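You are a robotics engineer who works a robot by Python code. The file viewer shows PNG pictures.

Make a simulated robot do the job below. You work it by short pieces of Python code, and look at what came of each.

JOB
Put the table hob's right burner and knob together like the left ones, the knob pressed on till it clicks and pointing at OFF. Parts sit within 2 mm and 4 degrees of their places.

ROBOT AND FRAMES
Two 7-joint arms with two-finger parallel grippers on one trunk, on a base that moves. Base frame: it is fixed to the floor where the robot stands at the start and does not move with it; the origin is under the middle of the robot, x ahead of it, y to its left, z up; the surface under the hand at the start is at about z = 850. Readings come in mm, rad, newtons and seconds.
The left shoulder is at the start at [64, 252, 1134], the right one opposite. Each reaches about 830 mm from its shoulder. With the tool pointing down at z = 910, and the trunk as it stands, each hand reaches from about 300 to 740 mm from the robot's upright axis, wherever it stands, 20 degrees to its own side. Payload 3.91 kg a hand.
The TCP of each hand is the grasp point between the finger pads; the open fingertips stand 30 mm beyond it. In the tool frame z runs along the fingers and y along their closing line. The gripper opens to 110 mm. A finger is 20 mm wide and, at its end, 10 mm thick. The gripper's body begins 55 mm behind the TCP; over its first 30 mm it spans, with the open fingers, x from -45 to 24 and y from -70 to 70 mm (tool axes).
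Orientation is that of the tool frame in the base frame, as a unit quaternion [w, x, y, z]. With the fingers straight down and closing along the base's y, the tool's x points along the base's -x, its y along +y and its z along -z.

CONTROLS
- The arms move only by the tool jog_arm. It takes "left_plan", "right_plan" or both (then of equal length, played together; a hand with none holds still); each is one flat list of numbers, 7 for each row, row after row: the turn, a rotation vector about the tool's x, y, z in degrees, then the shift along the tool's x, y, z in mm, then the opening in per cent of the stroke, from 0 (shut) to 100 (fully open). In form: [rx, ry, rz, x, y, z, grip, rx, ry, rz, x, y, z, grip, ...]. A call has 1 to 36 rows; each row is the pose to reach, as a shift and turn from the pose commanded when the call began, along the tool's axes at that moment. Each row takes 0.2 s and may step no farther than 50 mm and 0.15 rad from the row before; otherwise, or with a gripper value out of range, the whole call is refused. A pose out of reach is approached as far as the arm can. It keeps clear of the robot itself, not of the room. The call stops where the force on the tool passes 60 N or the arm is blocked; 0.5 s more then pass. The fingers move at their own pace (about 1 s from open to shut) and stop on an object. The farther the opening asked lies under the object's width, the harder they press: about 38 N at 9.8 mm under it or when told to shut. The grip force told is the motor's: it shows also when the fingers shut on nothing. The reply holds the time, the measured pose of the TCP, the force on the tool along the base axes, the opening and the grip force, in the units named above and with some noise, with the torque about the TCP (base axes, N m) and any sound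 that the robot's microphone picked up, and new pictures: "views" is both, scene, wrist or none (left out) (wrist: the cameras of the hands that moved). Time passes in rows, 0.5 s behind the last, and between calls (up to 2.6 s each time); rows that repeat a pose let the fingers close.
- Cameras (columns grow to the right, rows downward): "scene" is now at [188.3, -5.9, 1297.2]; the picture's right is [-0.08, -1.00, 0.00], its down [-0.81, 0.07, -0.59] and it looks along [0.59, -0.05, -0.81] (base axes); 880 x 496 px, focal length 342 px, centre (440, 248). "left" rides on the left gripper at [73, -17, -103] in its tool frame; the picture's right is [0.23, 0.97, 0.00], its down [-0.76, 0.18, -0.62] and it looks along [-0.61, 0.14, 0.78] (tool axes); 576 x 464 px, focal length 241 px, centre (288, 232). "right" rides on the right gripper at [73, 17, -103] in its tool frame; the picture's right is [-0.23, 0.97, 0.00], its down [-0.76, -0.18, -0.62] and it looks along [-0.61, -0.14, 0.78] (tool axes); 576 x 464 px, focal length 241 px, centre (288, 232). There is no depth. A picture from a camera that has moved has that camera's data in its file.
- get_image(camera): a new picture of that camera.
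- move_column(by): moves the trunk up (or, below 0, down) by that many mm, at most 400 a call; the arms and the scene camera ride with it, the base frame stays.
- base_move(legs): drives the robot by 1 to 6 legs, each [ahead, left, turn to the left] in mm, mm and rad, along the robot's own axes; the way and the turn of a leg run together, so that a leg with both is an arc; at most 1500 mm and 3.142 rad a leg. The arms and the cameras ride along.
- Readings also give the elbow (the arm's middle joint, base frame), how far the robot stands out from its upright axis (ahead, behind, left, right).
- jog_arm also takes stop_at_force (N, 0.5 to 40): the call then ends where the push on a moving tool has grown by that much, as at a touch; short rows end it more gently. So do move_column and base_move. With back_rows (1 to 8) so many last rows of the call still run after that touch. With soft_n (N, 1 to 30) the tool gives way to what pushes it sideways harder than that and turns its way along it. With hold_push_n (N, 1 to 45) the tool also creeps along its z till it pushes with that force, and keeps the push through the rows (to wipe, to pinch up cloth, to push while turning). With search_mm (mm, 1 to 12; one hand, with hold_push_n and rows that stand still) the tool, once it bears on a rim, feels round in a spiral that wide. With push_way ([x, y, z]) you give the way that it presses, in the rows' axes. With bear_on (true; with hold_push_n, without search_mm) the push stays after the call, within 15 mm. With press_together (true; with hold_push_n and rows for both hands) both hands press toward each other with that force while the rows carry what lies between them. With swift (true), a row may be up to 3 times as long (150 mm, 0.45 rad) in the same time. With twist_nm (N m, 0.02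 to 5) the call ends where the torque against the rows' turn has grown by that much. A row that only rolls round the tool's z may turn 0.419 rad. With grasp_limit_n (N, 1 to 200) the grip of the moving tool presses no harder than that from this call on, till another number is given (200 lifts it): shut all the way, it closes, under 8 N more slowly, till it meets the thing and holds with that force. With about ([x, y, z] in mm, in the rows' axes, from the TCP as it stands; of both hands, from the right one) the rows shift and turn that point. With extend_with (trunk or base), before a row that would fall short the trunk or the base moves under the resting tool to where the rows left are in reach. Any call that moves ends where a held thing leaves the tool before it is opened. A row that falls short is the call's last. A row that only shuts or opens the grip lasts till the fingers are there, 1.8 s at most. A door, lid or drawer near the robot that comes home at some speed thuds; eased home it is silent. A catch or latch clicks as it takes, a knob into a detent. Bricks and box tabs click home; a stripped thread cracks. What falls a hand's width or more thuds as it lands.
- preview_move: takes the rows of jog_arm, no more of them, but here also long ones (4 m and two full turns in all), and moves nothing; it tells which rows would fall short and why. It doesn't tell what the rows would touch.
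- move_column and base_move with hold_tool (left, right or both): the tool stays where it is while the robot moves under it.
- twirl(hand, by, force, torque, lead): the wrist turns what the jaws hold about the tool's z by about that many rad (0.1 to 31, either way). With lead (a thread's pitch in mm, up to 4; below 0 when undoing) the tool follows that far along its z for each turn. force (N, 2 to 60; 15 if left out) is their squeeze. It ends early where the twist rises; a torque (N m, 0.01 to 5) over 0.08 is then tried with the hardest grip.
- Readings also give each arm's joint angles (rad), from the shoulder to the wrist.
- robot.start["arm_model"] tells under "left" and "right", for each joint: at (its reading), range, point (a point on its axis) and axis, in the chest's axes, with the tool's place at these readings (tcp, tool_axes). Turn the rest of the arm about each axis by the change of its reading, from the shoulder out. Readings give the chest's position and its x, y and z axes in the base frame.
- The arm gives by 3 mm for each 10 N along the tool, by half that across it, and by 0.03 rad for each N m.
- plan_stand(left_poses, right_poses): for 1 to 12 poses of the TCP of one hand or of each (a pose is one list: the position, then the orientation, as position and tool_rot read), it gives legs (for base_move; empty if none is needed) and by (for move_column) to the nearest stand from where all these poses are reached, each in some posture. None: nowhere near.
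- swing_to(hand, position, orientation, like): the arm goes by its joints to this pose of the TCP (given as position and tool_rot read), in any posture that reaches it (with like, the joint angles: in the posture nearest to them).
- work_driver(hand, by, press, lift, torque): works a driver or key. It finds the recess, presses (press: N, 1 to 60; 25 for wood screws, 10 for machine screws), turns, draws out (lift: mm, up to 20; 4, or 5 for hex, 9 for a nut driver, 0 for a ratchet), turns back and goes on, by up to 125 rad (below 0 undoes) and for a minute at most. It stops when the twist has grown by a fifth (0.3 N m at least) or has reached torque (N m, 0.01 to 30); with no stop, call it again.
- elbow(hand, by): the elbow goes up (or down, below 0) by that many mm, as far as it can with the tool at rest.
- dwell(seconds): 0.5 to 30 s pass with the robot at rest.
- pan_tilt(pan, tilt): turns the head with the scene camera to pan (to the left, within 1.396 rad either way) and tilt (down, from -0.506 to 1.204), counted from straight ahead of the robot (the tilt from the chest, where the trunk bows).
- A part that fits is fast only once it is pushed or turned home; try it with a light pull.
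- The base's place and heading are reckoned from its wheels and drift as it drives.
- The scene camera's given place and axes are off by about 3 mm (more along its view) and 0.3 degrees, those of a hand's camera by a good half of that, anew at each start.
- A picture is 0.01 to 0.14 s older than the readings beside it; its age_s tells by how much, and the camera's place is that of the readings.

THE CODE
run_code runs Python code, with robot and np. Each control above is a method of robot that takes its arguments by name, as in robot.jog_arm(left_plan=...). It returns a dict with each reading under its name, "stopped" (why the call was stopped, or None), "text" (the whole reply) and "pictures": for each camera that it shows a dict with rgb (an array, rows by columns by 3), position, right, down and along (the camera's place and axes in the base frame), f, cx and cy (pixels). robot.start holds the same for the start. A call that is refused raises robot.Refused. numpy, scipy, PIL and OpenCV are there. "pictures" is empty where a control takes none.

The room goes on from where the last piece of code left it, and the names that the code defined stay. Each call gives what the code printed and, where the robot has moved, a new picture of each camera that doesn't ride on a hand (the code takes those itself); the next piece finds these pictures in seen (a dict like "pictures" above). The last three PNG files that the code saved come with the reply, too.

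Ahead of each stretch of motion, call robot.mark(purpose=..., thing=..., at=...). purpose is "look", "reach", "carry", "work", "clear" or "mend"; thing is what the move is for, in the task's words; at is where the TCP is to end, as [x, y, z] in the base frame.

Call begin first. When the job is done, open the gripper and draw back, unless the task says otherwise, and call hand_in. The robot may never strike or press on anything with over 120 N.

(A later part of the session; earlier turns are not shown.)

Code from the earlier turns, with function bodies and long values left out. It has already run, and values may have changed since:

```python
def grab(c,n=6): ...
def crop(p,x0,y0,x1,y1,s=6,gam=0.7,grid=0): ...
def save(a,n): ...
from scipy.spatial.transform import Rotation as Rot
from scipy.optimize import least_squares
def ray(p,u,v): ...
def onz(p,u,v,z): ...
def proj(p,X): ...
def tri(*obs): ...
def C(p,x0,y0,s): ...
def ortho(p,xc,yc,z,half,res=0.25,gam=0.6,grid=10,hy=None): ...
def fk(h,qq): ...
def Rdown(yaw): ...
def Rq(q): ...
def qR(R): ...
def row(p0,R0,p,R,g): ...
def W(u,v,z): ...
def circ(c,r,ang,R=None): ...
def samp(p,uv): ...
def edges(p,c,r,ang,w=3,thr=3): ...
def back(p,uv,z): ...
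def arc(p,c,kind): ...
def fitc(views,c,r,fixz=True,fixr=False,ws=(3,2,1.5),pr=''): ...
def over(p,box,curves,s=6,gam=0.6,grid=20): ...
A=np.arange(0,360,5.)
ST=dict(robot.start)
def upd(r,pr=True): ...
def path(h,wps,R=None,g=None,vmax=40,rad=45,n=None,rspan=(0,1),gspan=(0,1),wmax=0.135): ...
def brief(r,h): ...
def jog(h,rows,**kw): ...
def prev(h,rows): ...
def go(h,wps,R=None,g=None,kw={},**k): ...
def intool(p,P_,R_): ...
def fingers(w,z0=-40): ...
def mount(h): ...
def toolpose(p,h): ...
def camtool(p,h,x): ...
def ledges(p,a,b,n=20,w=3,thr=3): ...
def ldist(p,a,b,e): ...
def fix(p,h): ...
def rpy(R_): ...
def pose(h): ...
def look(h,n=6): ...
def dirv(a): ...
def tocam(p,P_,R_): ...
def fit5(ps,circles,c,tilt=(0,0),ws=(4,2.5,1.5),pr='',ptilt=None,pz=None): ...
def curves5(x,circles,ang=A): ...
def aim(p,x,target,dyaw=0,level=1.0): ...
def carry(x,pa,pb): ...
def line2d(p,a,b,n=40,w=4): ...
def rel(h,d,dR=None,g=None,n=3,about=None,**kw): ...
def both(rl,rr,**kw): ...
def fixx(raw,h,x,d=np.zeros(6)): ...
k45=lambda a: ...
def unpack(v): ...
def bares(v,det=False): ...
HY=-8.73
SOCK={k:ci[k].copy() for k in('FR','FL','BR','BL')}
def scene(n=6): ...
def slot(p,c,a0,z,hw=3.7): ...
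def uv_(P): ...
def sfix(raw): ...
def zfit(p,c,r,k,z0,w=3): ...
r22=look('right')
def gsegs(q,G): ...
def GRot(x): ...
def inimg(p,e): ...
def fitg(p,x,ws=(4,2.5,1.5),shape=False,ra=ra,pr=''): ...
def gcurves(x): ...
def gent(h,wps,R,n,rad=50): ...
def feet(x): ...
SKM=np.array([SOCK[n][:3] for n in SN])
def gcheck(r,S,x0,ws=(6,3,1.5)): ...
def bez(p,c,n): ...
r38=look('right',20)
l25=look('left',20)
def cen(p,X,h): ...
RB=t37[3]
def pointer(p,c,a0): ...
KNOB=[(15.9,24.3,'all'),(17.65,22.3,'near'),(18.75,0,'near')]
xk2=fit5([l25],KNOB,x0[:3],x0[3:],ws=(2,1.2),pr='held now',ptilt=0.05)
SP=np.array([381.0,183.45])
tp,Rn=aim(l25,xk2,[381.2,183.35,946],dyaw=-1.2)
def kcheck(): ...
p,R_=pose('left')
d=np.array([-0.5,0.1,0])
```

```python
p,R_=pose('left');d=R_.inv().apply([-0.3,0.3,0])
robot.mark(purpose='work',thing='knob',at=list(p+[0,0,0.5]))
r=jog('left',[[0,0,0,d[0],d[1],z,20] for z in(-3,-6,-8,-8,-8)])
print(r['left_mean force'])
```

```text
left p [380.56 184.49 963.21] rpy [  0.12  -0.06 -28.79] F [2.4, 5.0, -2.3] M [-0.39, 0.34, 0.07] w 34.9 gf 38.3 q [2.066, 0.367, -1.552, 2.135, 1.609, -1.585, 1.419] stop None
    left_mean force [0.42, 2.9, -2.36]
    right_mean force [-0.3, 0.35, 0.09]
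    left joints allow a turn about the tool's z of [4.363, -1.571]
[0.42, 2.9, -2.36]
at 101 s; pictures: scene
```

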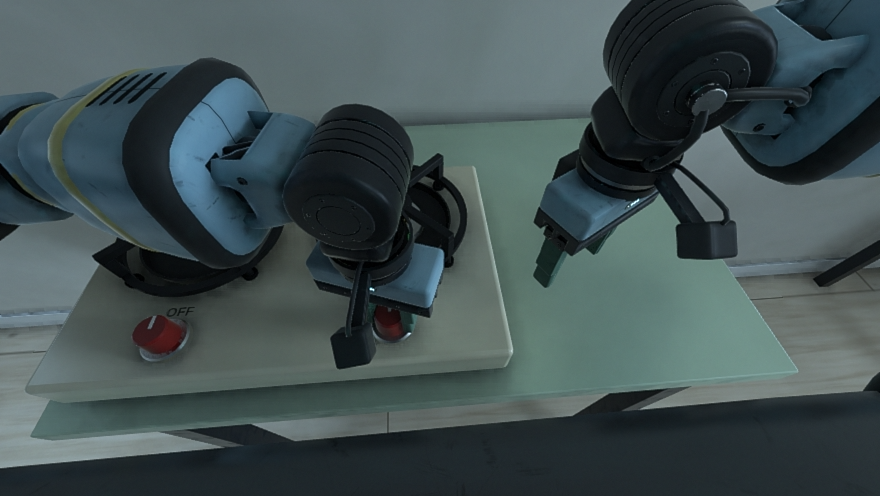

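```python
r=jog('left',[[0,0,0,0,0,-1.2,20]]*3)
p,R_=pose('left');print(r['left_mean force'],p)
if r['left_mean force'][2]<-3.5 and p[2]<964.3 and 'heard' not in r:
    robot.mark(purpose='clear',thing='knob',at=list(p+[0,0,50]))
    jog('left',[[0,0,0,0,0,0,48],[0,0,0,0,0,-10,50],[0,0,0,0,0,-32,60],[0,0,0,0,0,-50,70]])
    l29=look('left',10);r42=look('right',10);S42=scene()
    bl=fitc([(l29,'near')],[*SP,928.2],RB,fixr=True,pr='bezel',ws=(3,1.2))
    a=fitc([(l29,'all')],[*bl[:2],953.3],15.8,pr='top',ws=(2,1.2));fitc([(l29,'near')],[*bl[:2],929],18.8,pr='bottom',ws=(2,1.2));print('pointer',pointer(l29,a,-8.7))
    fitc([(l29,'all'),(r42,'all')],[*bl[:2],953.3],15.8,fixz=False,pr='top 3D',ws=(2,1.2))
    save(crop(l29,200,80,380,240,7,0.6),'a.png');save(crop(r42,456,145,576,255,10,0.6),'b.png')
```

```text
left p [380.49 184.04 963.44] rpy [  0.13   0.07 -28.69] F [-1.5, 3.9, -7.3] M [0.02, 0.05, 0.05] w 34.9 gf 37.7 q [2.066, 0.367, -1.552, 2.133, 1.611, -1.585, 1.417] stop None
    left_mean force [-1.43, 3.85, -6.38]
    right_mean force [0.13, -0.26, -0.03]
    left joints allow a turn about the tool's z of [4.363, -1.571]
[-1.43, 3.85, -6.38] [380.49 184.04 963.44]
left p [ 380.47  182.24 1016.02] rpy [  0.14   0.02 -28.75] F [-0.1, 0.2, 0.2] M [0.0, -0.03, 0.01] w 77.5 gf 0.0 q [2.143, 0.361, -1.456, 2.108, 1.735, -1.653, 1.41] stop None
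    left joints allow a turn about the tool's z of [4.363, -1.571]
bezel [380.27 183.1  928.2   23.81] n 51 mad 0.06
top [380.56 183.66 953.3   16.24] n 70 mad 0.17
bottom [380.22 183.52 929.    19.03] n 50 mad 0.08
pointer -8.452871582348406
top 3D [380.13 183.64 953.56  15.97] n 109 mad 0.14
at 103 s; pictures: scene, a.png, b.png
```

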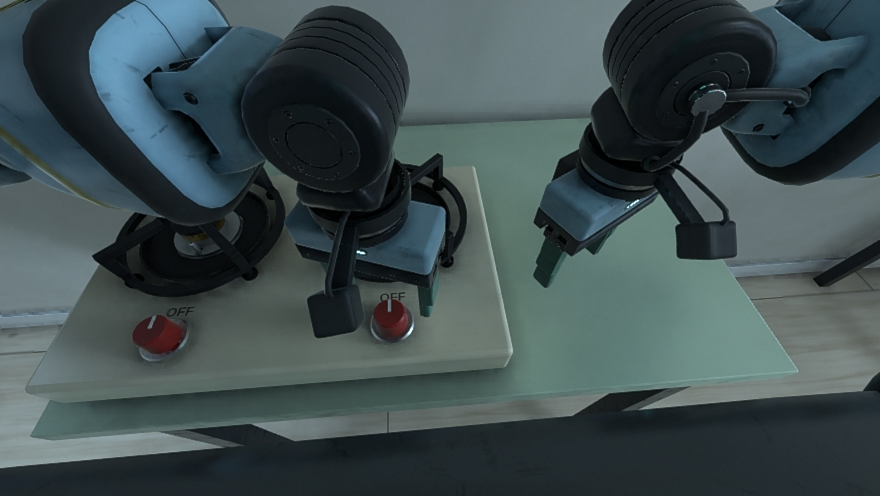

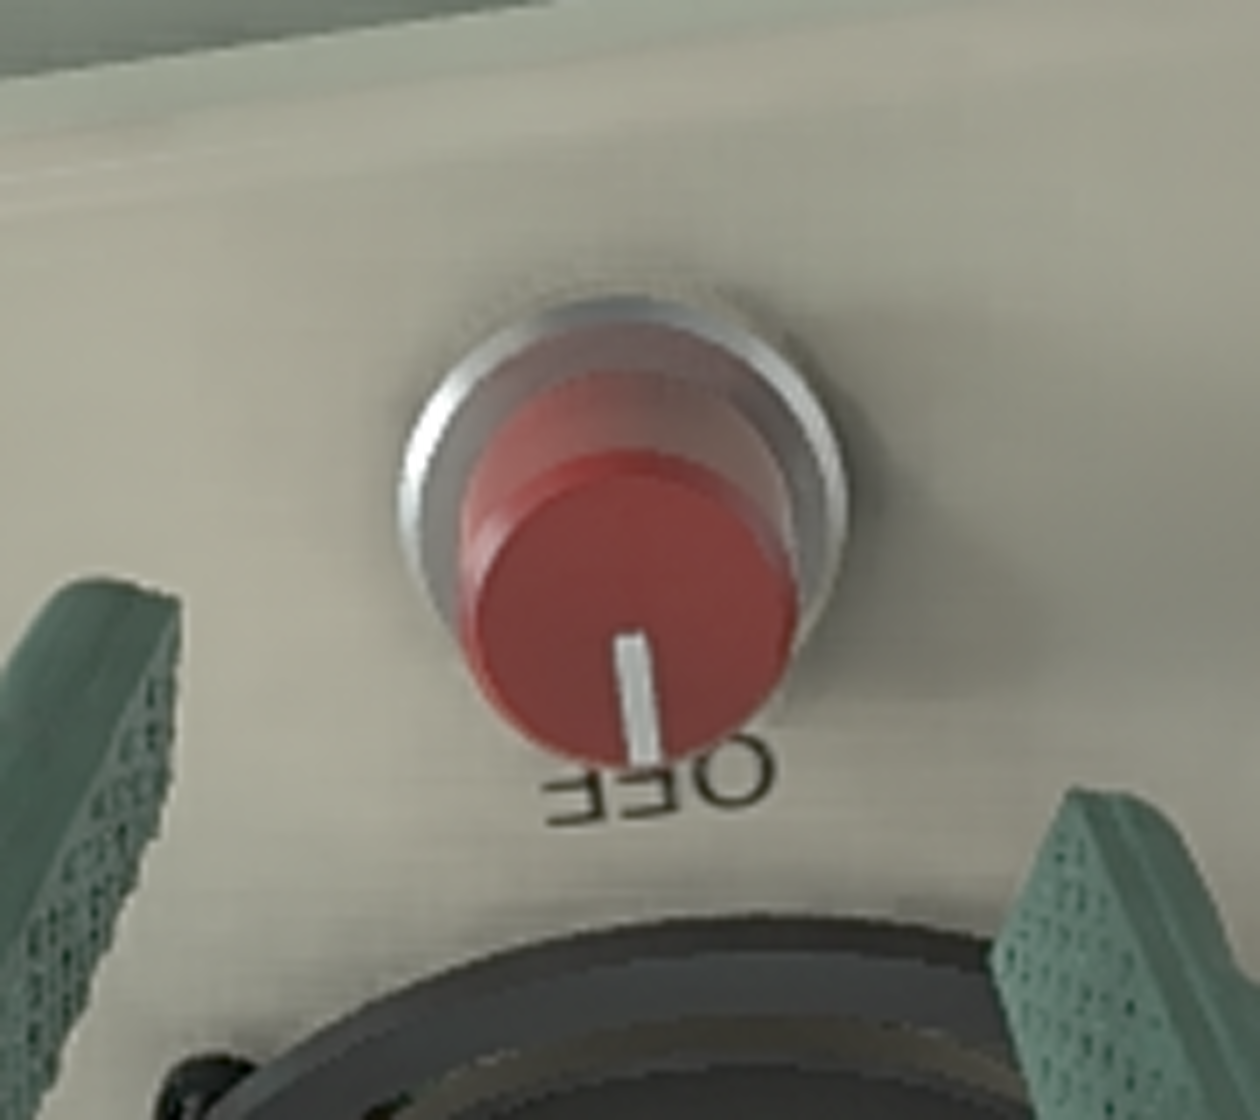

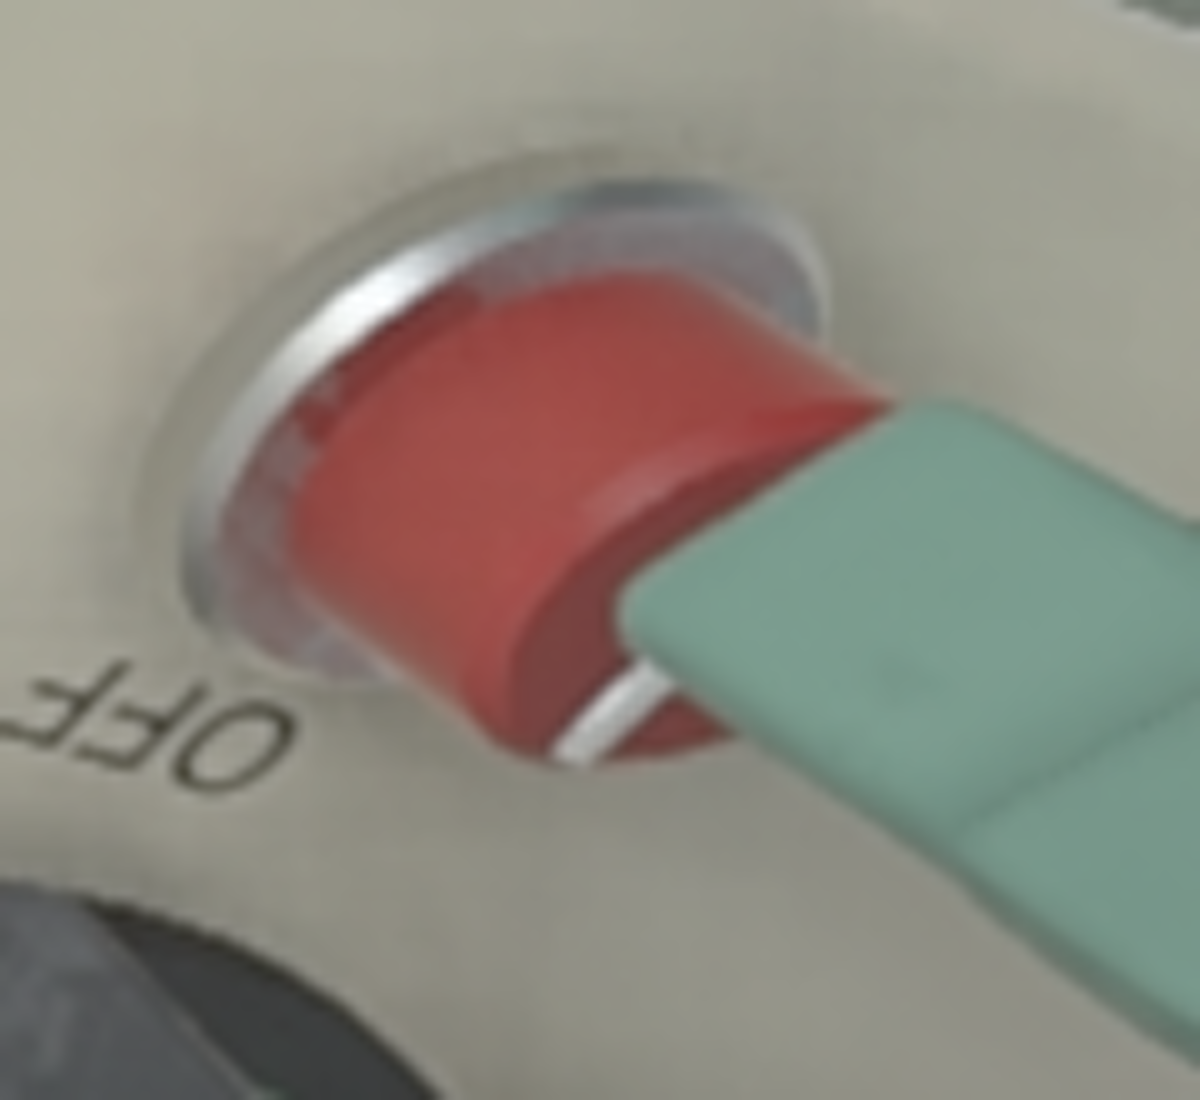

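```python
robot.mark(purpose='clear',thing='knob',at=W(-125,235,1105))
p,R_=pose('left')
go('left',[p+[3,12,45],W(-125,235,1105)],R_,100,rad=35)
l30=look('left',12);r43=look('right',12);S43=scene(12)
for n,c0 in(('right',[535.6,159.3]),('left',[575.4,417.2])):
    t=fitc([(S43,'far')],[*c0,930.55],84,fixr=True,ws=(3,1.5));c=fitc([(S43,'near')],[*t[:2],953.5],29.3,fixr=True,ws=(2,1.2));f=fitc([(S43,'near')],[*t[:2],926.5],43.1,fixr=True,ws=(1.5,1.2))
    print(n,'tray',t,'cap-tray',c[:2]-t[:2],'flange-tray',f[:2]-t[:2]);fitg(S43,[*t[:2],977.6,0,0,HY-45],ws=(2.5,1.5),pr='  grate',ra=np.r_[np.arange(-75,-8,3.),np.arange(15,80,3.),np.arange(100,170,3.)])
# cap against the fixed sockets and pin, in the close picture taken after it was let go
fr=fitc([(r22,'all')],[*SOCK['FR'][:2]-[1,1],923],9.6,pr='FR');br_=fitc([(r22,'far')],[*SOCK['BR'][:2]-[1,1],924],9.3,fixr=True,pr='BR');fl=fitc([(r22,'far')],[*SOCK['FL'][:2]-[1,1],923],9.6,fixr=True,pr='FL')
sh=np.mean([fr[:2]-SOCK['FR'][:2],fl[:2]-SOCK['FL'][:2]],0);ctr=SKM.mean(0)[:2]+sh;print('centre',ctr)
for z,r_ in((952.9,29.4),(954.5,29.0)): print('cap off',fitc([(r22,'near')],[535,157,z],r_,fixr=True,ws=(2,1.2))[:2]-ctr)
save(crop(S43,100,130,520,390,4,0.55),'a.png');save(crop(l30,0,40,440,290,4,0.55),'b.png')
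```

```text
left p [ 448.81  410.88 1105.36] rpy [  0.17  -0.17 -29.25] F [1.0, 0.3, -0.6] M [0.02, -0.01, -0.03] w 109.7 gf 0.0 q [2.293, 1.054, -1.337, 2.142, 1.934, -1.876, 0.803] stop None
    left joints allow a turn about the tool's z of [3.84, -2.269]
right tray [537.16 159.65 930.55  84.  ] cap-tray [ 1.15 -0.97] flange-tray [ 1.62 -0.33]
  grate [539.83 160.03 977.2    0.05   0.14 -53.51   5.8  109.18 108.51 -38.41] 148 mad 0.13
left tray [577.42 418.28 930.55  84.  ] cap-tray [-0.44 -0.94] flange-tray [ 1.06 -0.  ]
  grate [578.73 418.49 977.85   0.03   0.07 -53.67   5.8  109.18 108.51 -38.41] 117 mad 0.15
FR [451.06  97.36 923.     9.72] n 78 mad 0.06
BR [594.69  75.79 924.     9.3 ] n 42 mad 0.14
FL [473.46 241.85 923.     9.6 ] n 32 mad 0.06
centre [534.23 158.53]
cap off [ 0.81 -1.6 ]
cap off [-0.01 -1.26]
at 106 s; pictures: scene, a.png, b.png
```

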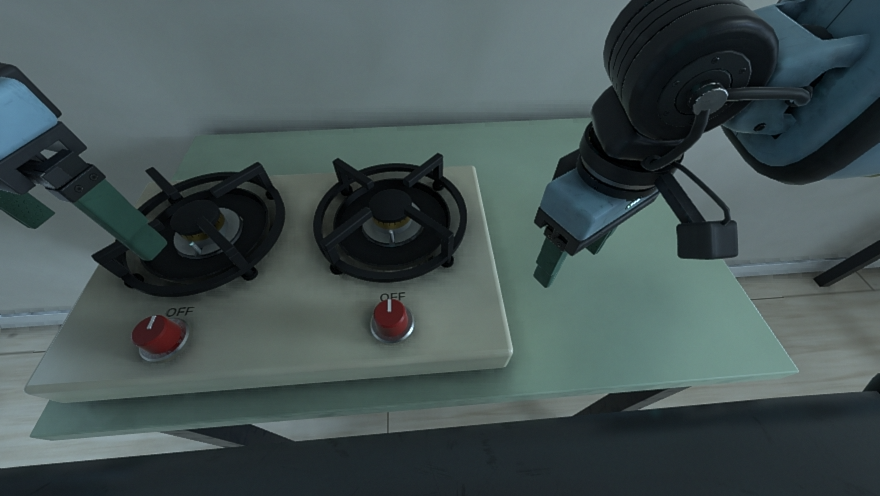

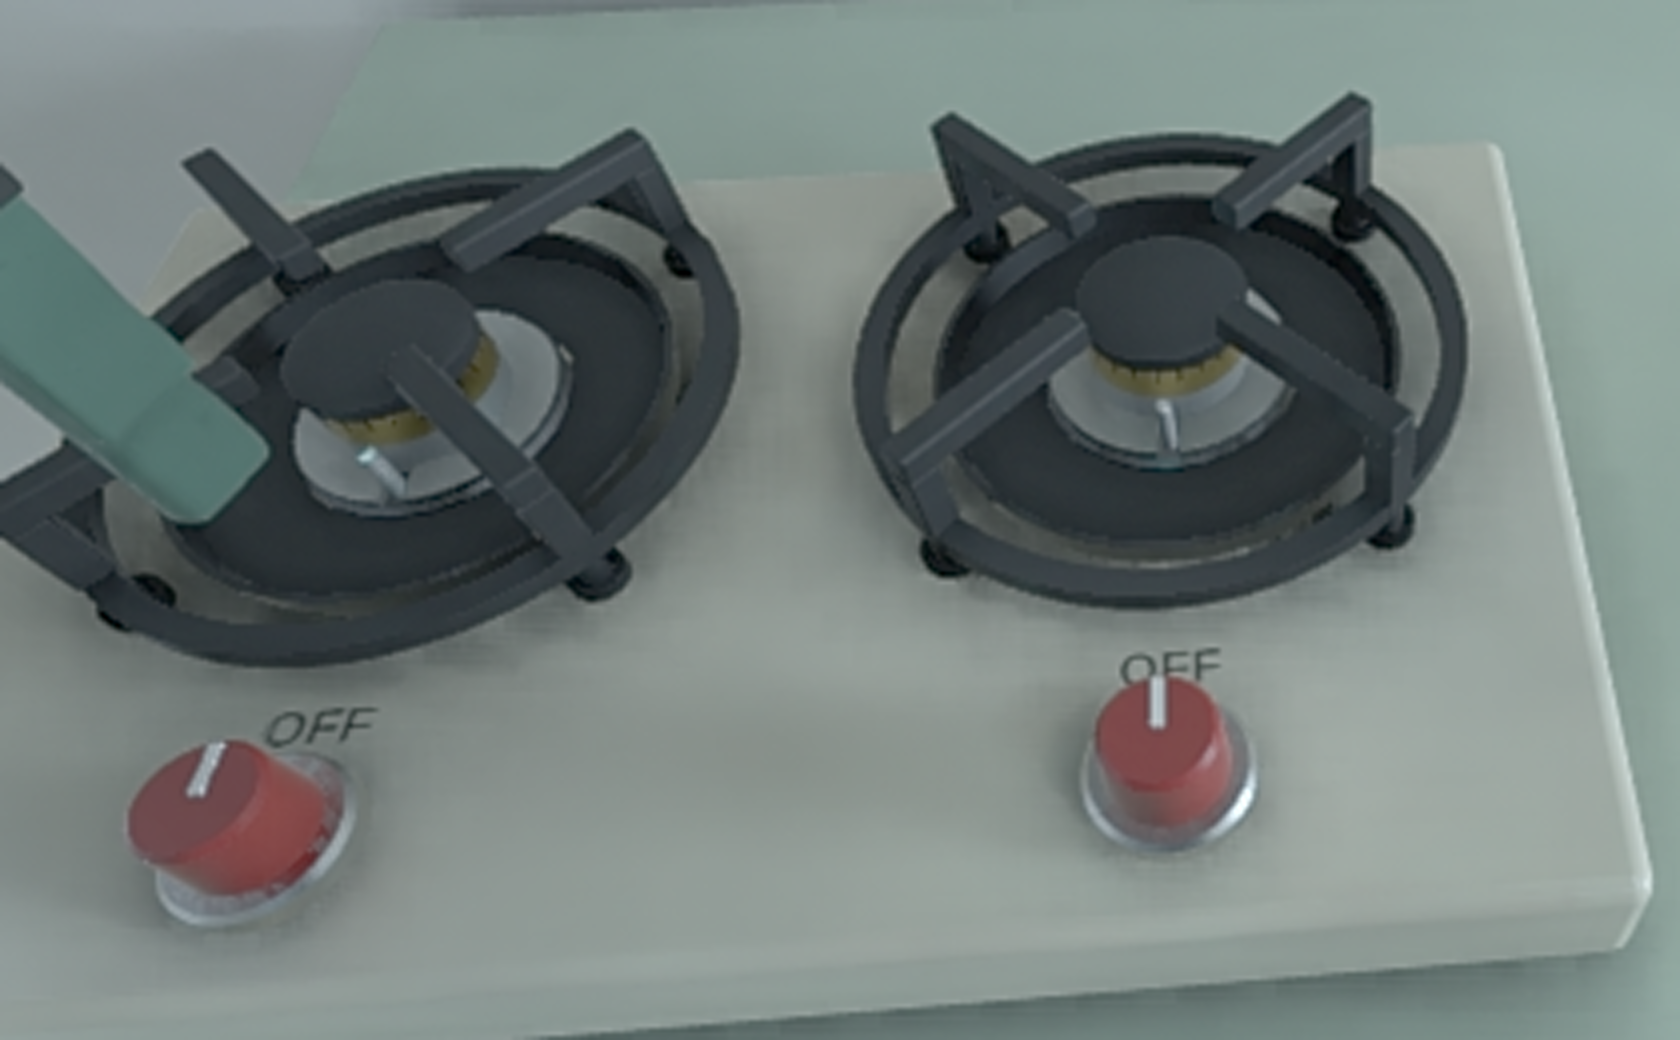

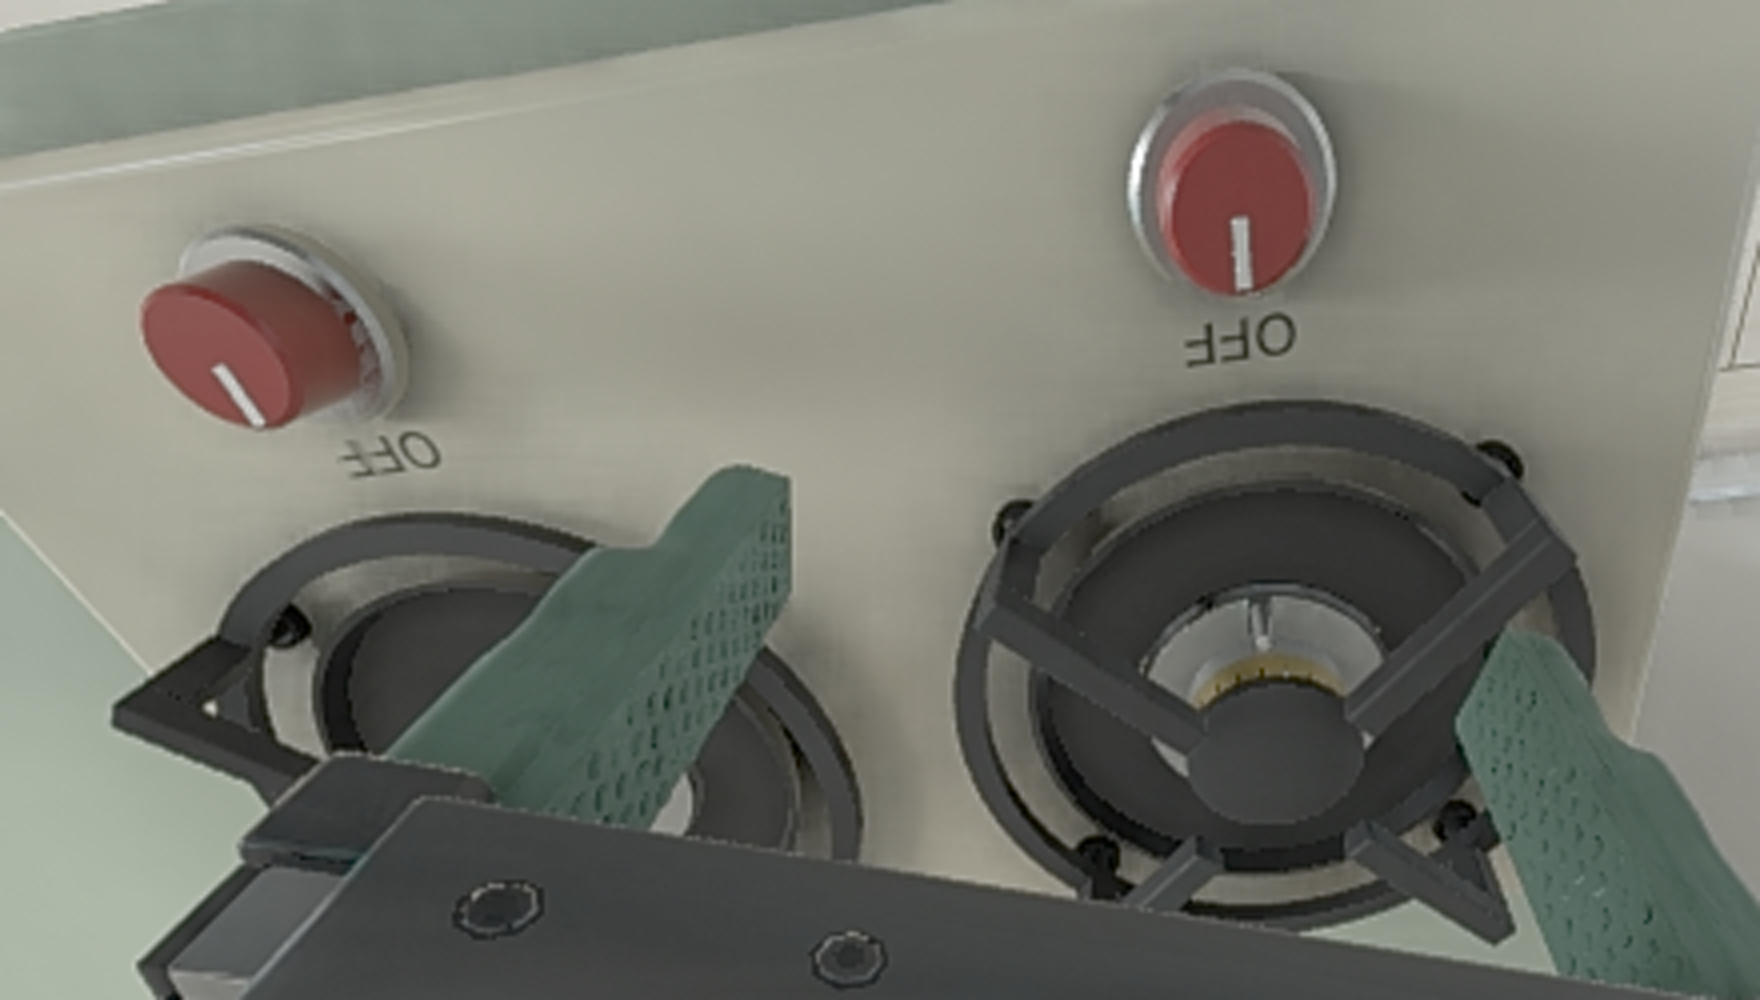

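```python
def F(n): p=globals()[n];return sfix(p.get('raw',p)) if n[0]=='S' else fix(p,'right' if n[0]=='r' else 'left')
ctr0=np.array([535.5,159.1])
DEF={'tray':([535.07,158.6],[(84,930.55,{**{n:'all' for n in 'r10 l14 l17 r14 r16 r22 r21 r28 r29 r31'.split()},**{n:'far' for n in 'S11 S17 S23 l10'.split()}})]),
 'jet':(ctr0,[(11.8,923.2,{n:'near' for n in 'r10 l10 S11'.split()}),(43.65,923.1,{n:'far' for n in 'r10 l10 S11'.split()})]),
 'base':([535.6,158.7],[(43.1,926.7,{'l17':'all','r14':'near','r16':'near','r22':'near','r28':'all','r31':'all'}),(12.2,945.5,{n:'all' for n in 'l17 r14 r16'.split()})]),
 'crown':([536.3,158],[(29.3,951.5,{'r16':'all','S17':'all'})]),
 'cap':([536,157.9],[(29.4,953.3,{'r22':'near','r21':'near','S23':'near'}),(29.4,958.3,{'r22':'side','r28':'all','r29':'all','r31':'all'})])}
SV={'FR':'r10 r22 S11 S17 S23','FL':'l10 S11 S17 S23','BR':'l10 l17 S11 S17 S23','BL':'r10 l14 l17 S11 S17 S23'}
for k,v in SV.items(): DEF[k]=(SOCK[k][:2],[(9.45,923.5,{n:'far' for n in v.split()})])
Q={n:F(n) for n in DEF['tray'][1][0][2]};SH={n:fitc([(Q[n],k)],[535.07,158.6,930.55],84,fixr=True,ws=(5,3,1.5))[:2]-[535.07,158.6] for n,k in DEF['tray'][1][0][2].items()}
OB=[];cl=[]
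for o,(c,cs) in DEF.items():
    for r_,z,vs in cs:
        cl.append((o,r_,z))
        for n,k in vs.items():
            p=Q[n];cc=[*(np.array(c)+SH[n]),z]
            if k=='side': a0=np.mean(arc(p,cc,'near'));k=np.r_[a0+np.arange(88,118,2.),a0-np.arange(88,118,2.)]
            f_=fitc([(p,k)],cc,r_,fixr=True,ws=(2,1.5));OB.append((o,len(cl)-1,n,edges(p,f_[:3],r_,arc(p,f_,k),1.3)))
on=list(DEF);pn=list(Q)
def un(v):
    a=2*len(on);b=a+2*len(cl);return dict(zip(on,v[:a].reshape(-1,2))),v[a:b].reshape(-1,2),dict(zip(pn,v[b:].reshape(-1,3)))
def rs(v):
    O,Cc,D=un(v);out=[]
    for o,i,n,e in OB:
        q=dict(Q[n]);q['position']=q['position']+D[n];d=np.linalg.norm(back(q,e,Cc[i,1])[:,:2]-O[o],axis=1)-Cc[i,0];d*=q['f']/((np.r_[O[o],Cc[i,1]]-q['position'])@q['along'])
        out.append(np.sign(d)*.4*np.sqrt(np.log1p((d/.4)**2))/0.25*np.sqrt(4/max(len(d),4)))
    out+= [D[n]/[1.5,1.5,0.8] for n in pn];return np.concatenate(out)
v0=np.r_[np.ravel([DEF[o][0] for o in on]),np.ravel([c[1:] for c in cl]),np.ravel([[*-SH[n],0] for n in pn])]
s=least_squares(rs,v0);O,Cc,D=un(s.x);cov=np.linalg.inv(s.jac.T@s.jac)
sc_=np.mean([O[k] for k in SV],0);print('sockets centre',sc_,'jet',O['jet'],s.cost);cen_=(sc_+O['jet'])/2
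for o in on[:5]:
    i=2*on.index(o);j=2*on.index('jet');sd=[np.sqrt(cov[i+k,i+k]+cov[j+k,j+k]-2*cov[i+k,j+k]) for k in(0,1)]
    print(o,O[o]-cen_,'%.2f'%np.linalg.norm(O[o]-cen_),np.array(sd))
for c,v in zip(cl,Cc): print(c,v)
```

```text
sockets centre [534.88 158.76] jet [535.15 158.69] 55.08601311403367
tray [-0.4  -0.52] 0.65 [0.19 0.13]
jet [ 0.13 -0.04] 0.14 [0. 0.]
base [ 0.1  -0.47] 0.48 [0.22 0.15]
crown [ 0.36 -0.94] 1.01 [0.68 0.26]
cap [ 0.62 -1.3 ] 1.44 [0.22 0.15]
('tray', 84, 930.55) [ 83.89 930.83]
('jet', 11.8, 923.2) [ 11.76 923.49]
('jet', 43.65, 923.1) [ 42.96 924.19]
('base', 43.1, 926.7) [ 43.12 928.19]
('base', 12.2, 945.5) [ 12.17 945.92]
('crown', 29.3, 951.5) [ 29.11 953.15]
('cap', 29.4, 953.3) [ 29.36 953.52]
('cap', 29.4, 958.3) [ 29.15 960.07]
('FR', 9.45, 923.5) [  9.6  923.55]
('FL', 9.45, 923.5) [  9.65 923.33]
('BR', 9.45, 923.5) [  9.44 923.95]
('BL', 9.45, 923.5) [  9.51 923.95]
at 106 s; pictures: none, as the robot has not moved
```

Request:
hand_in()

```text
Handed in.
```

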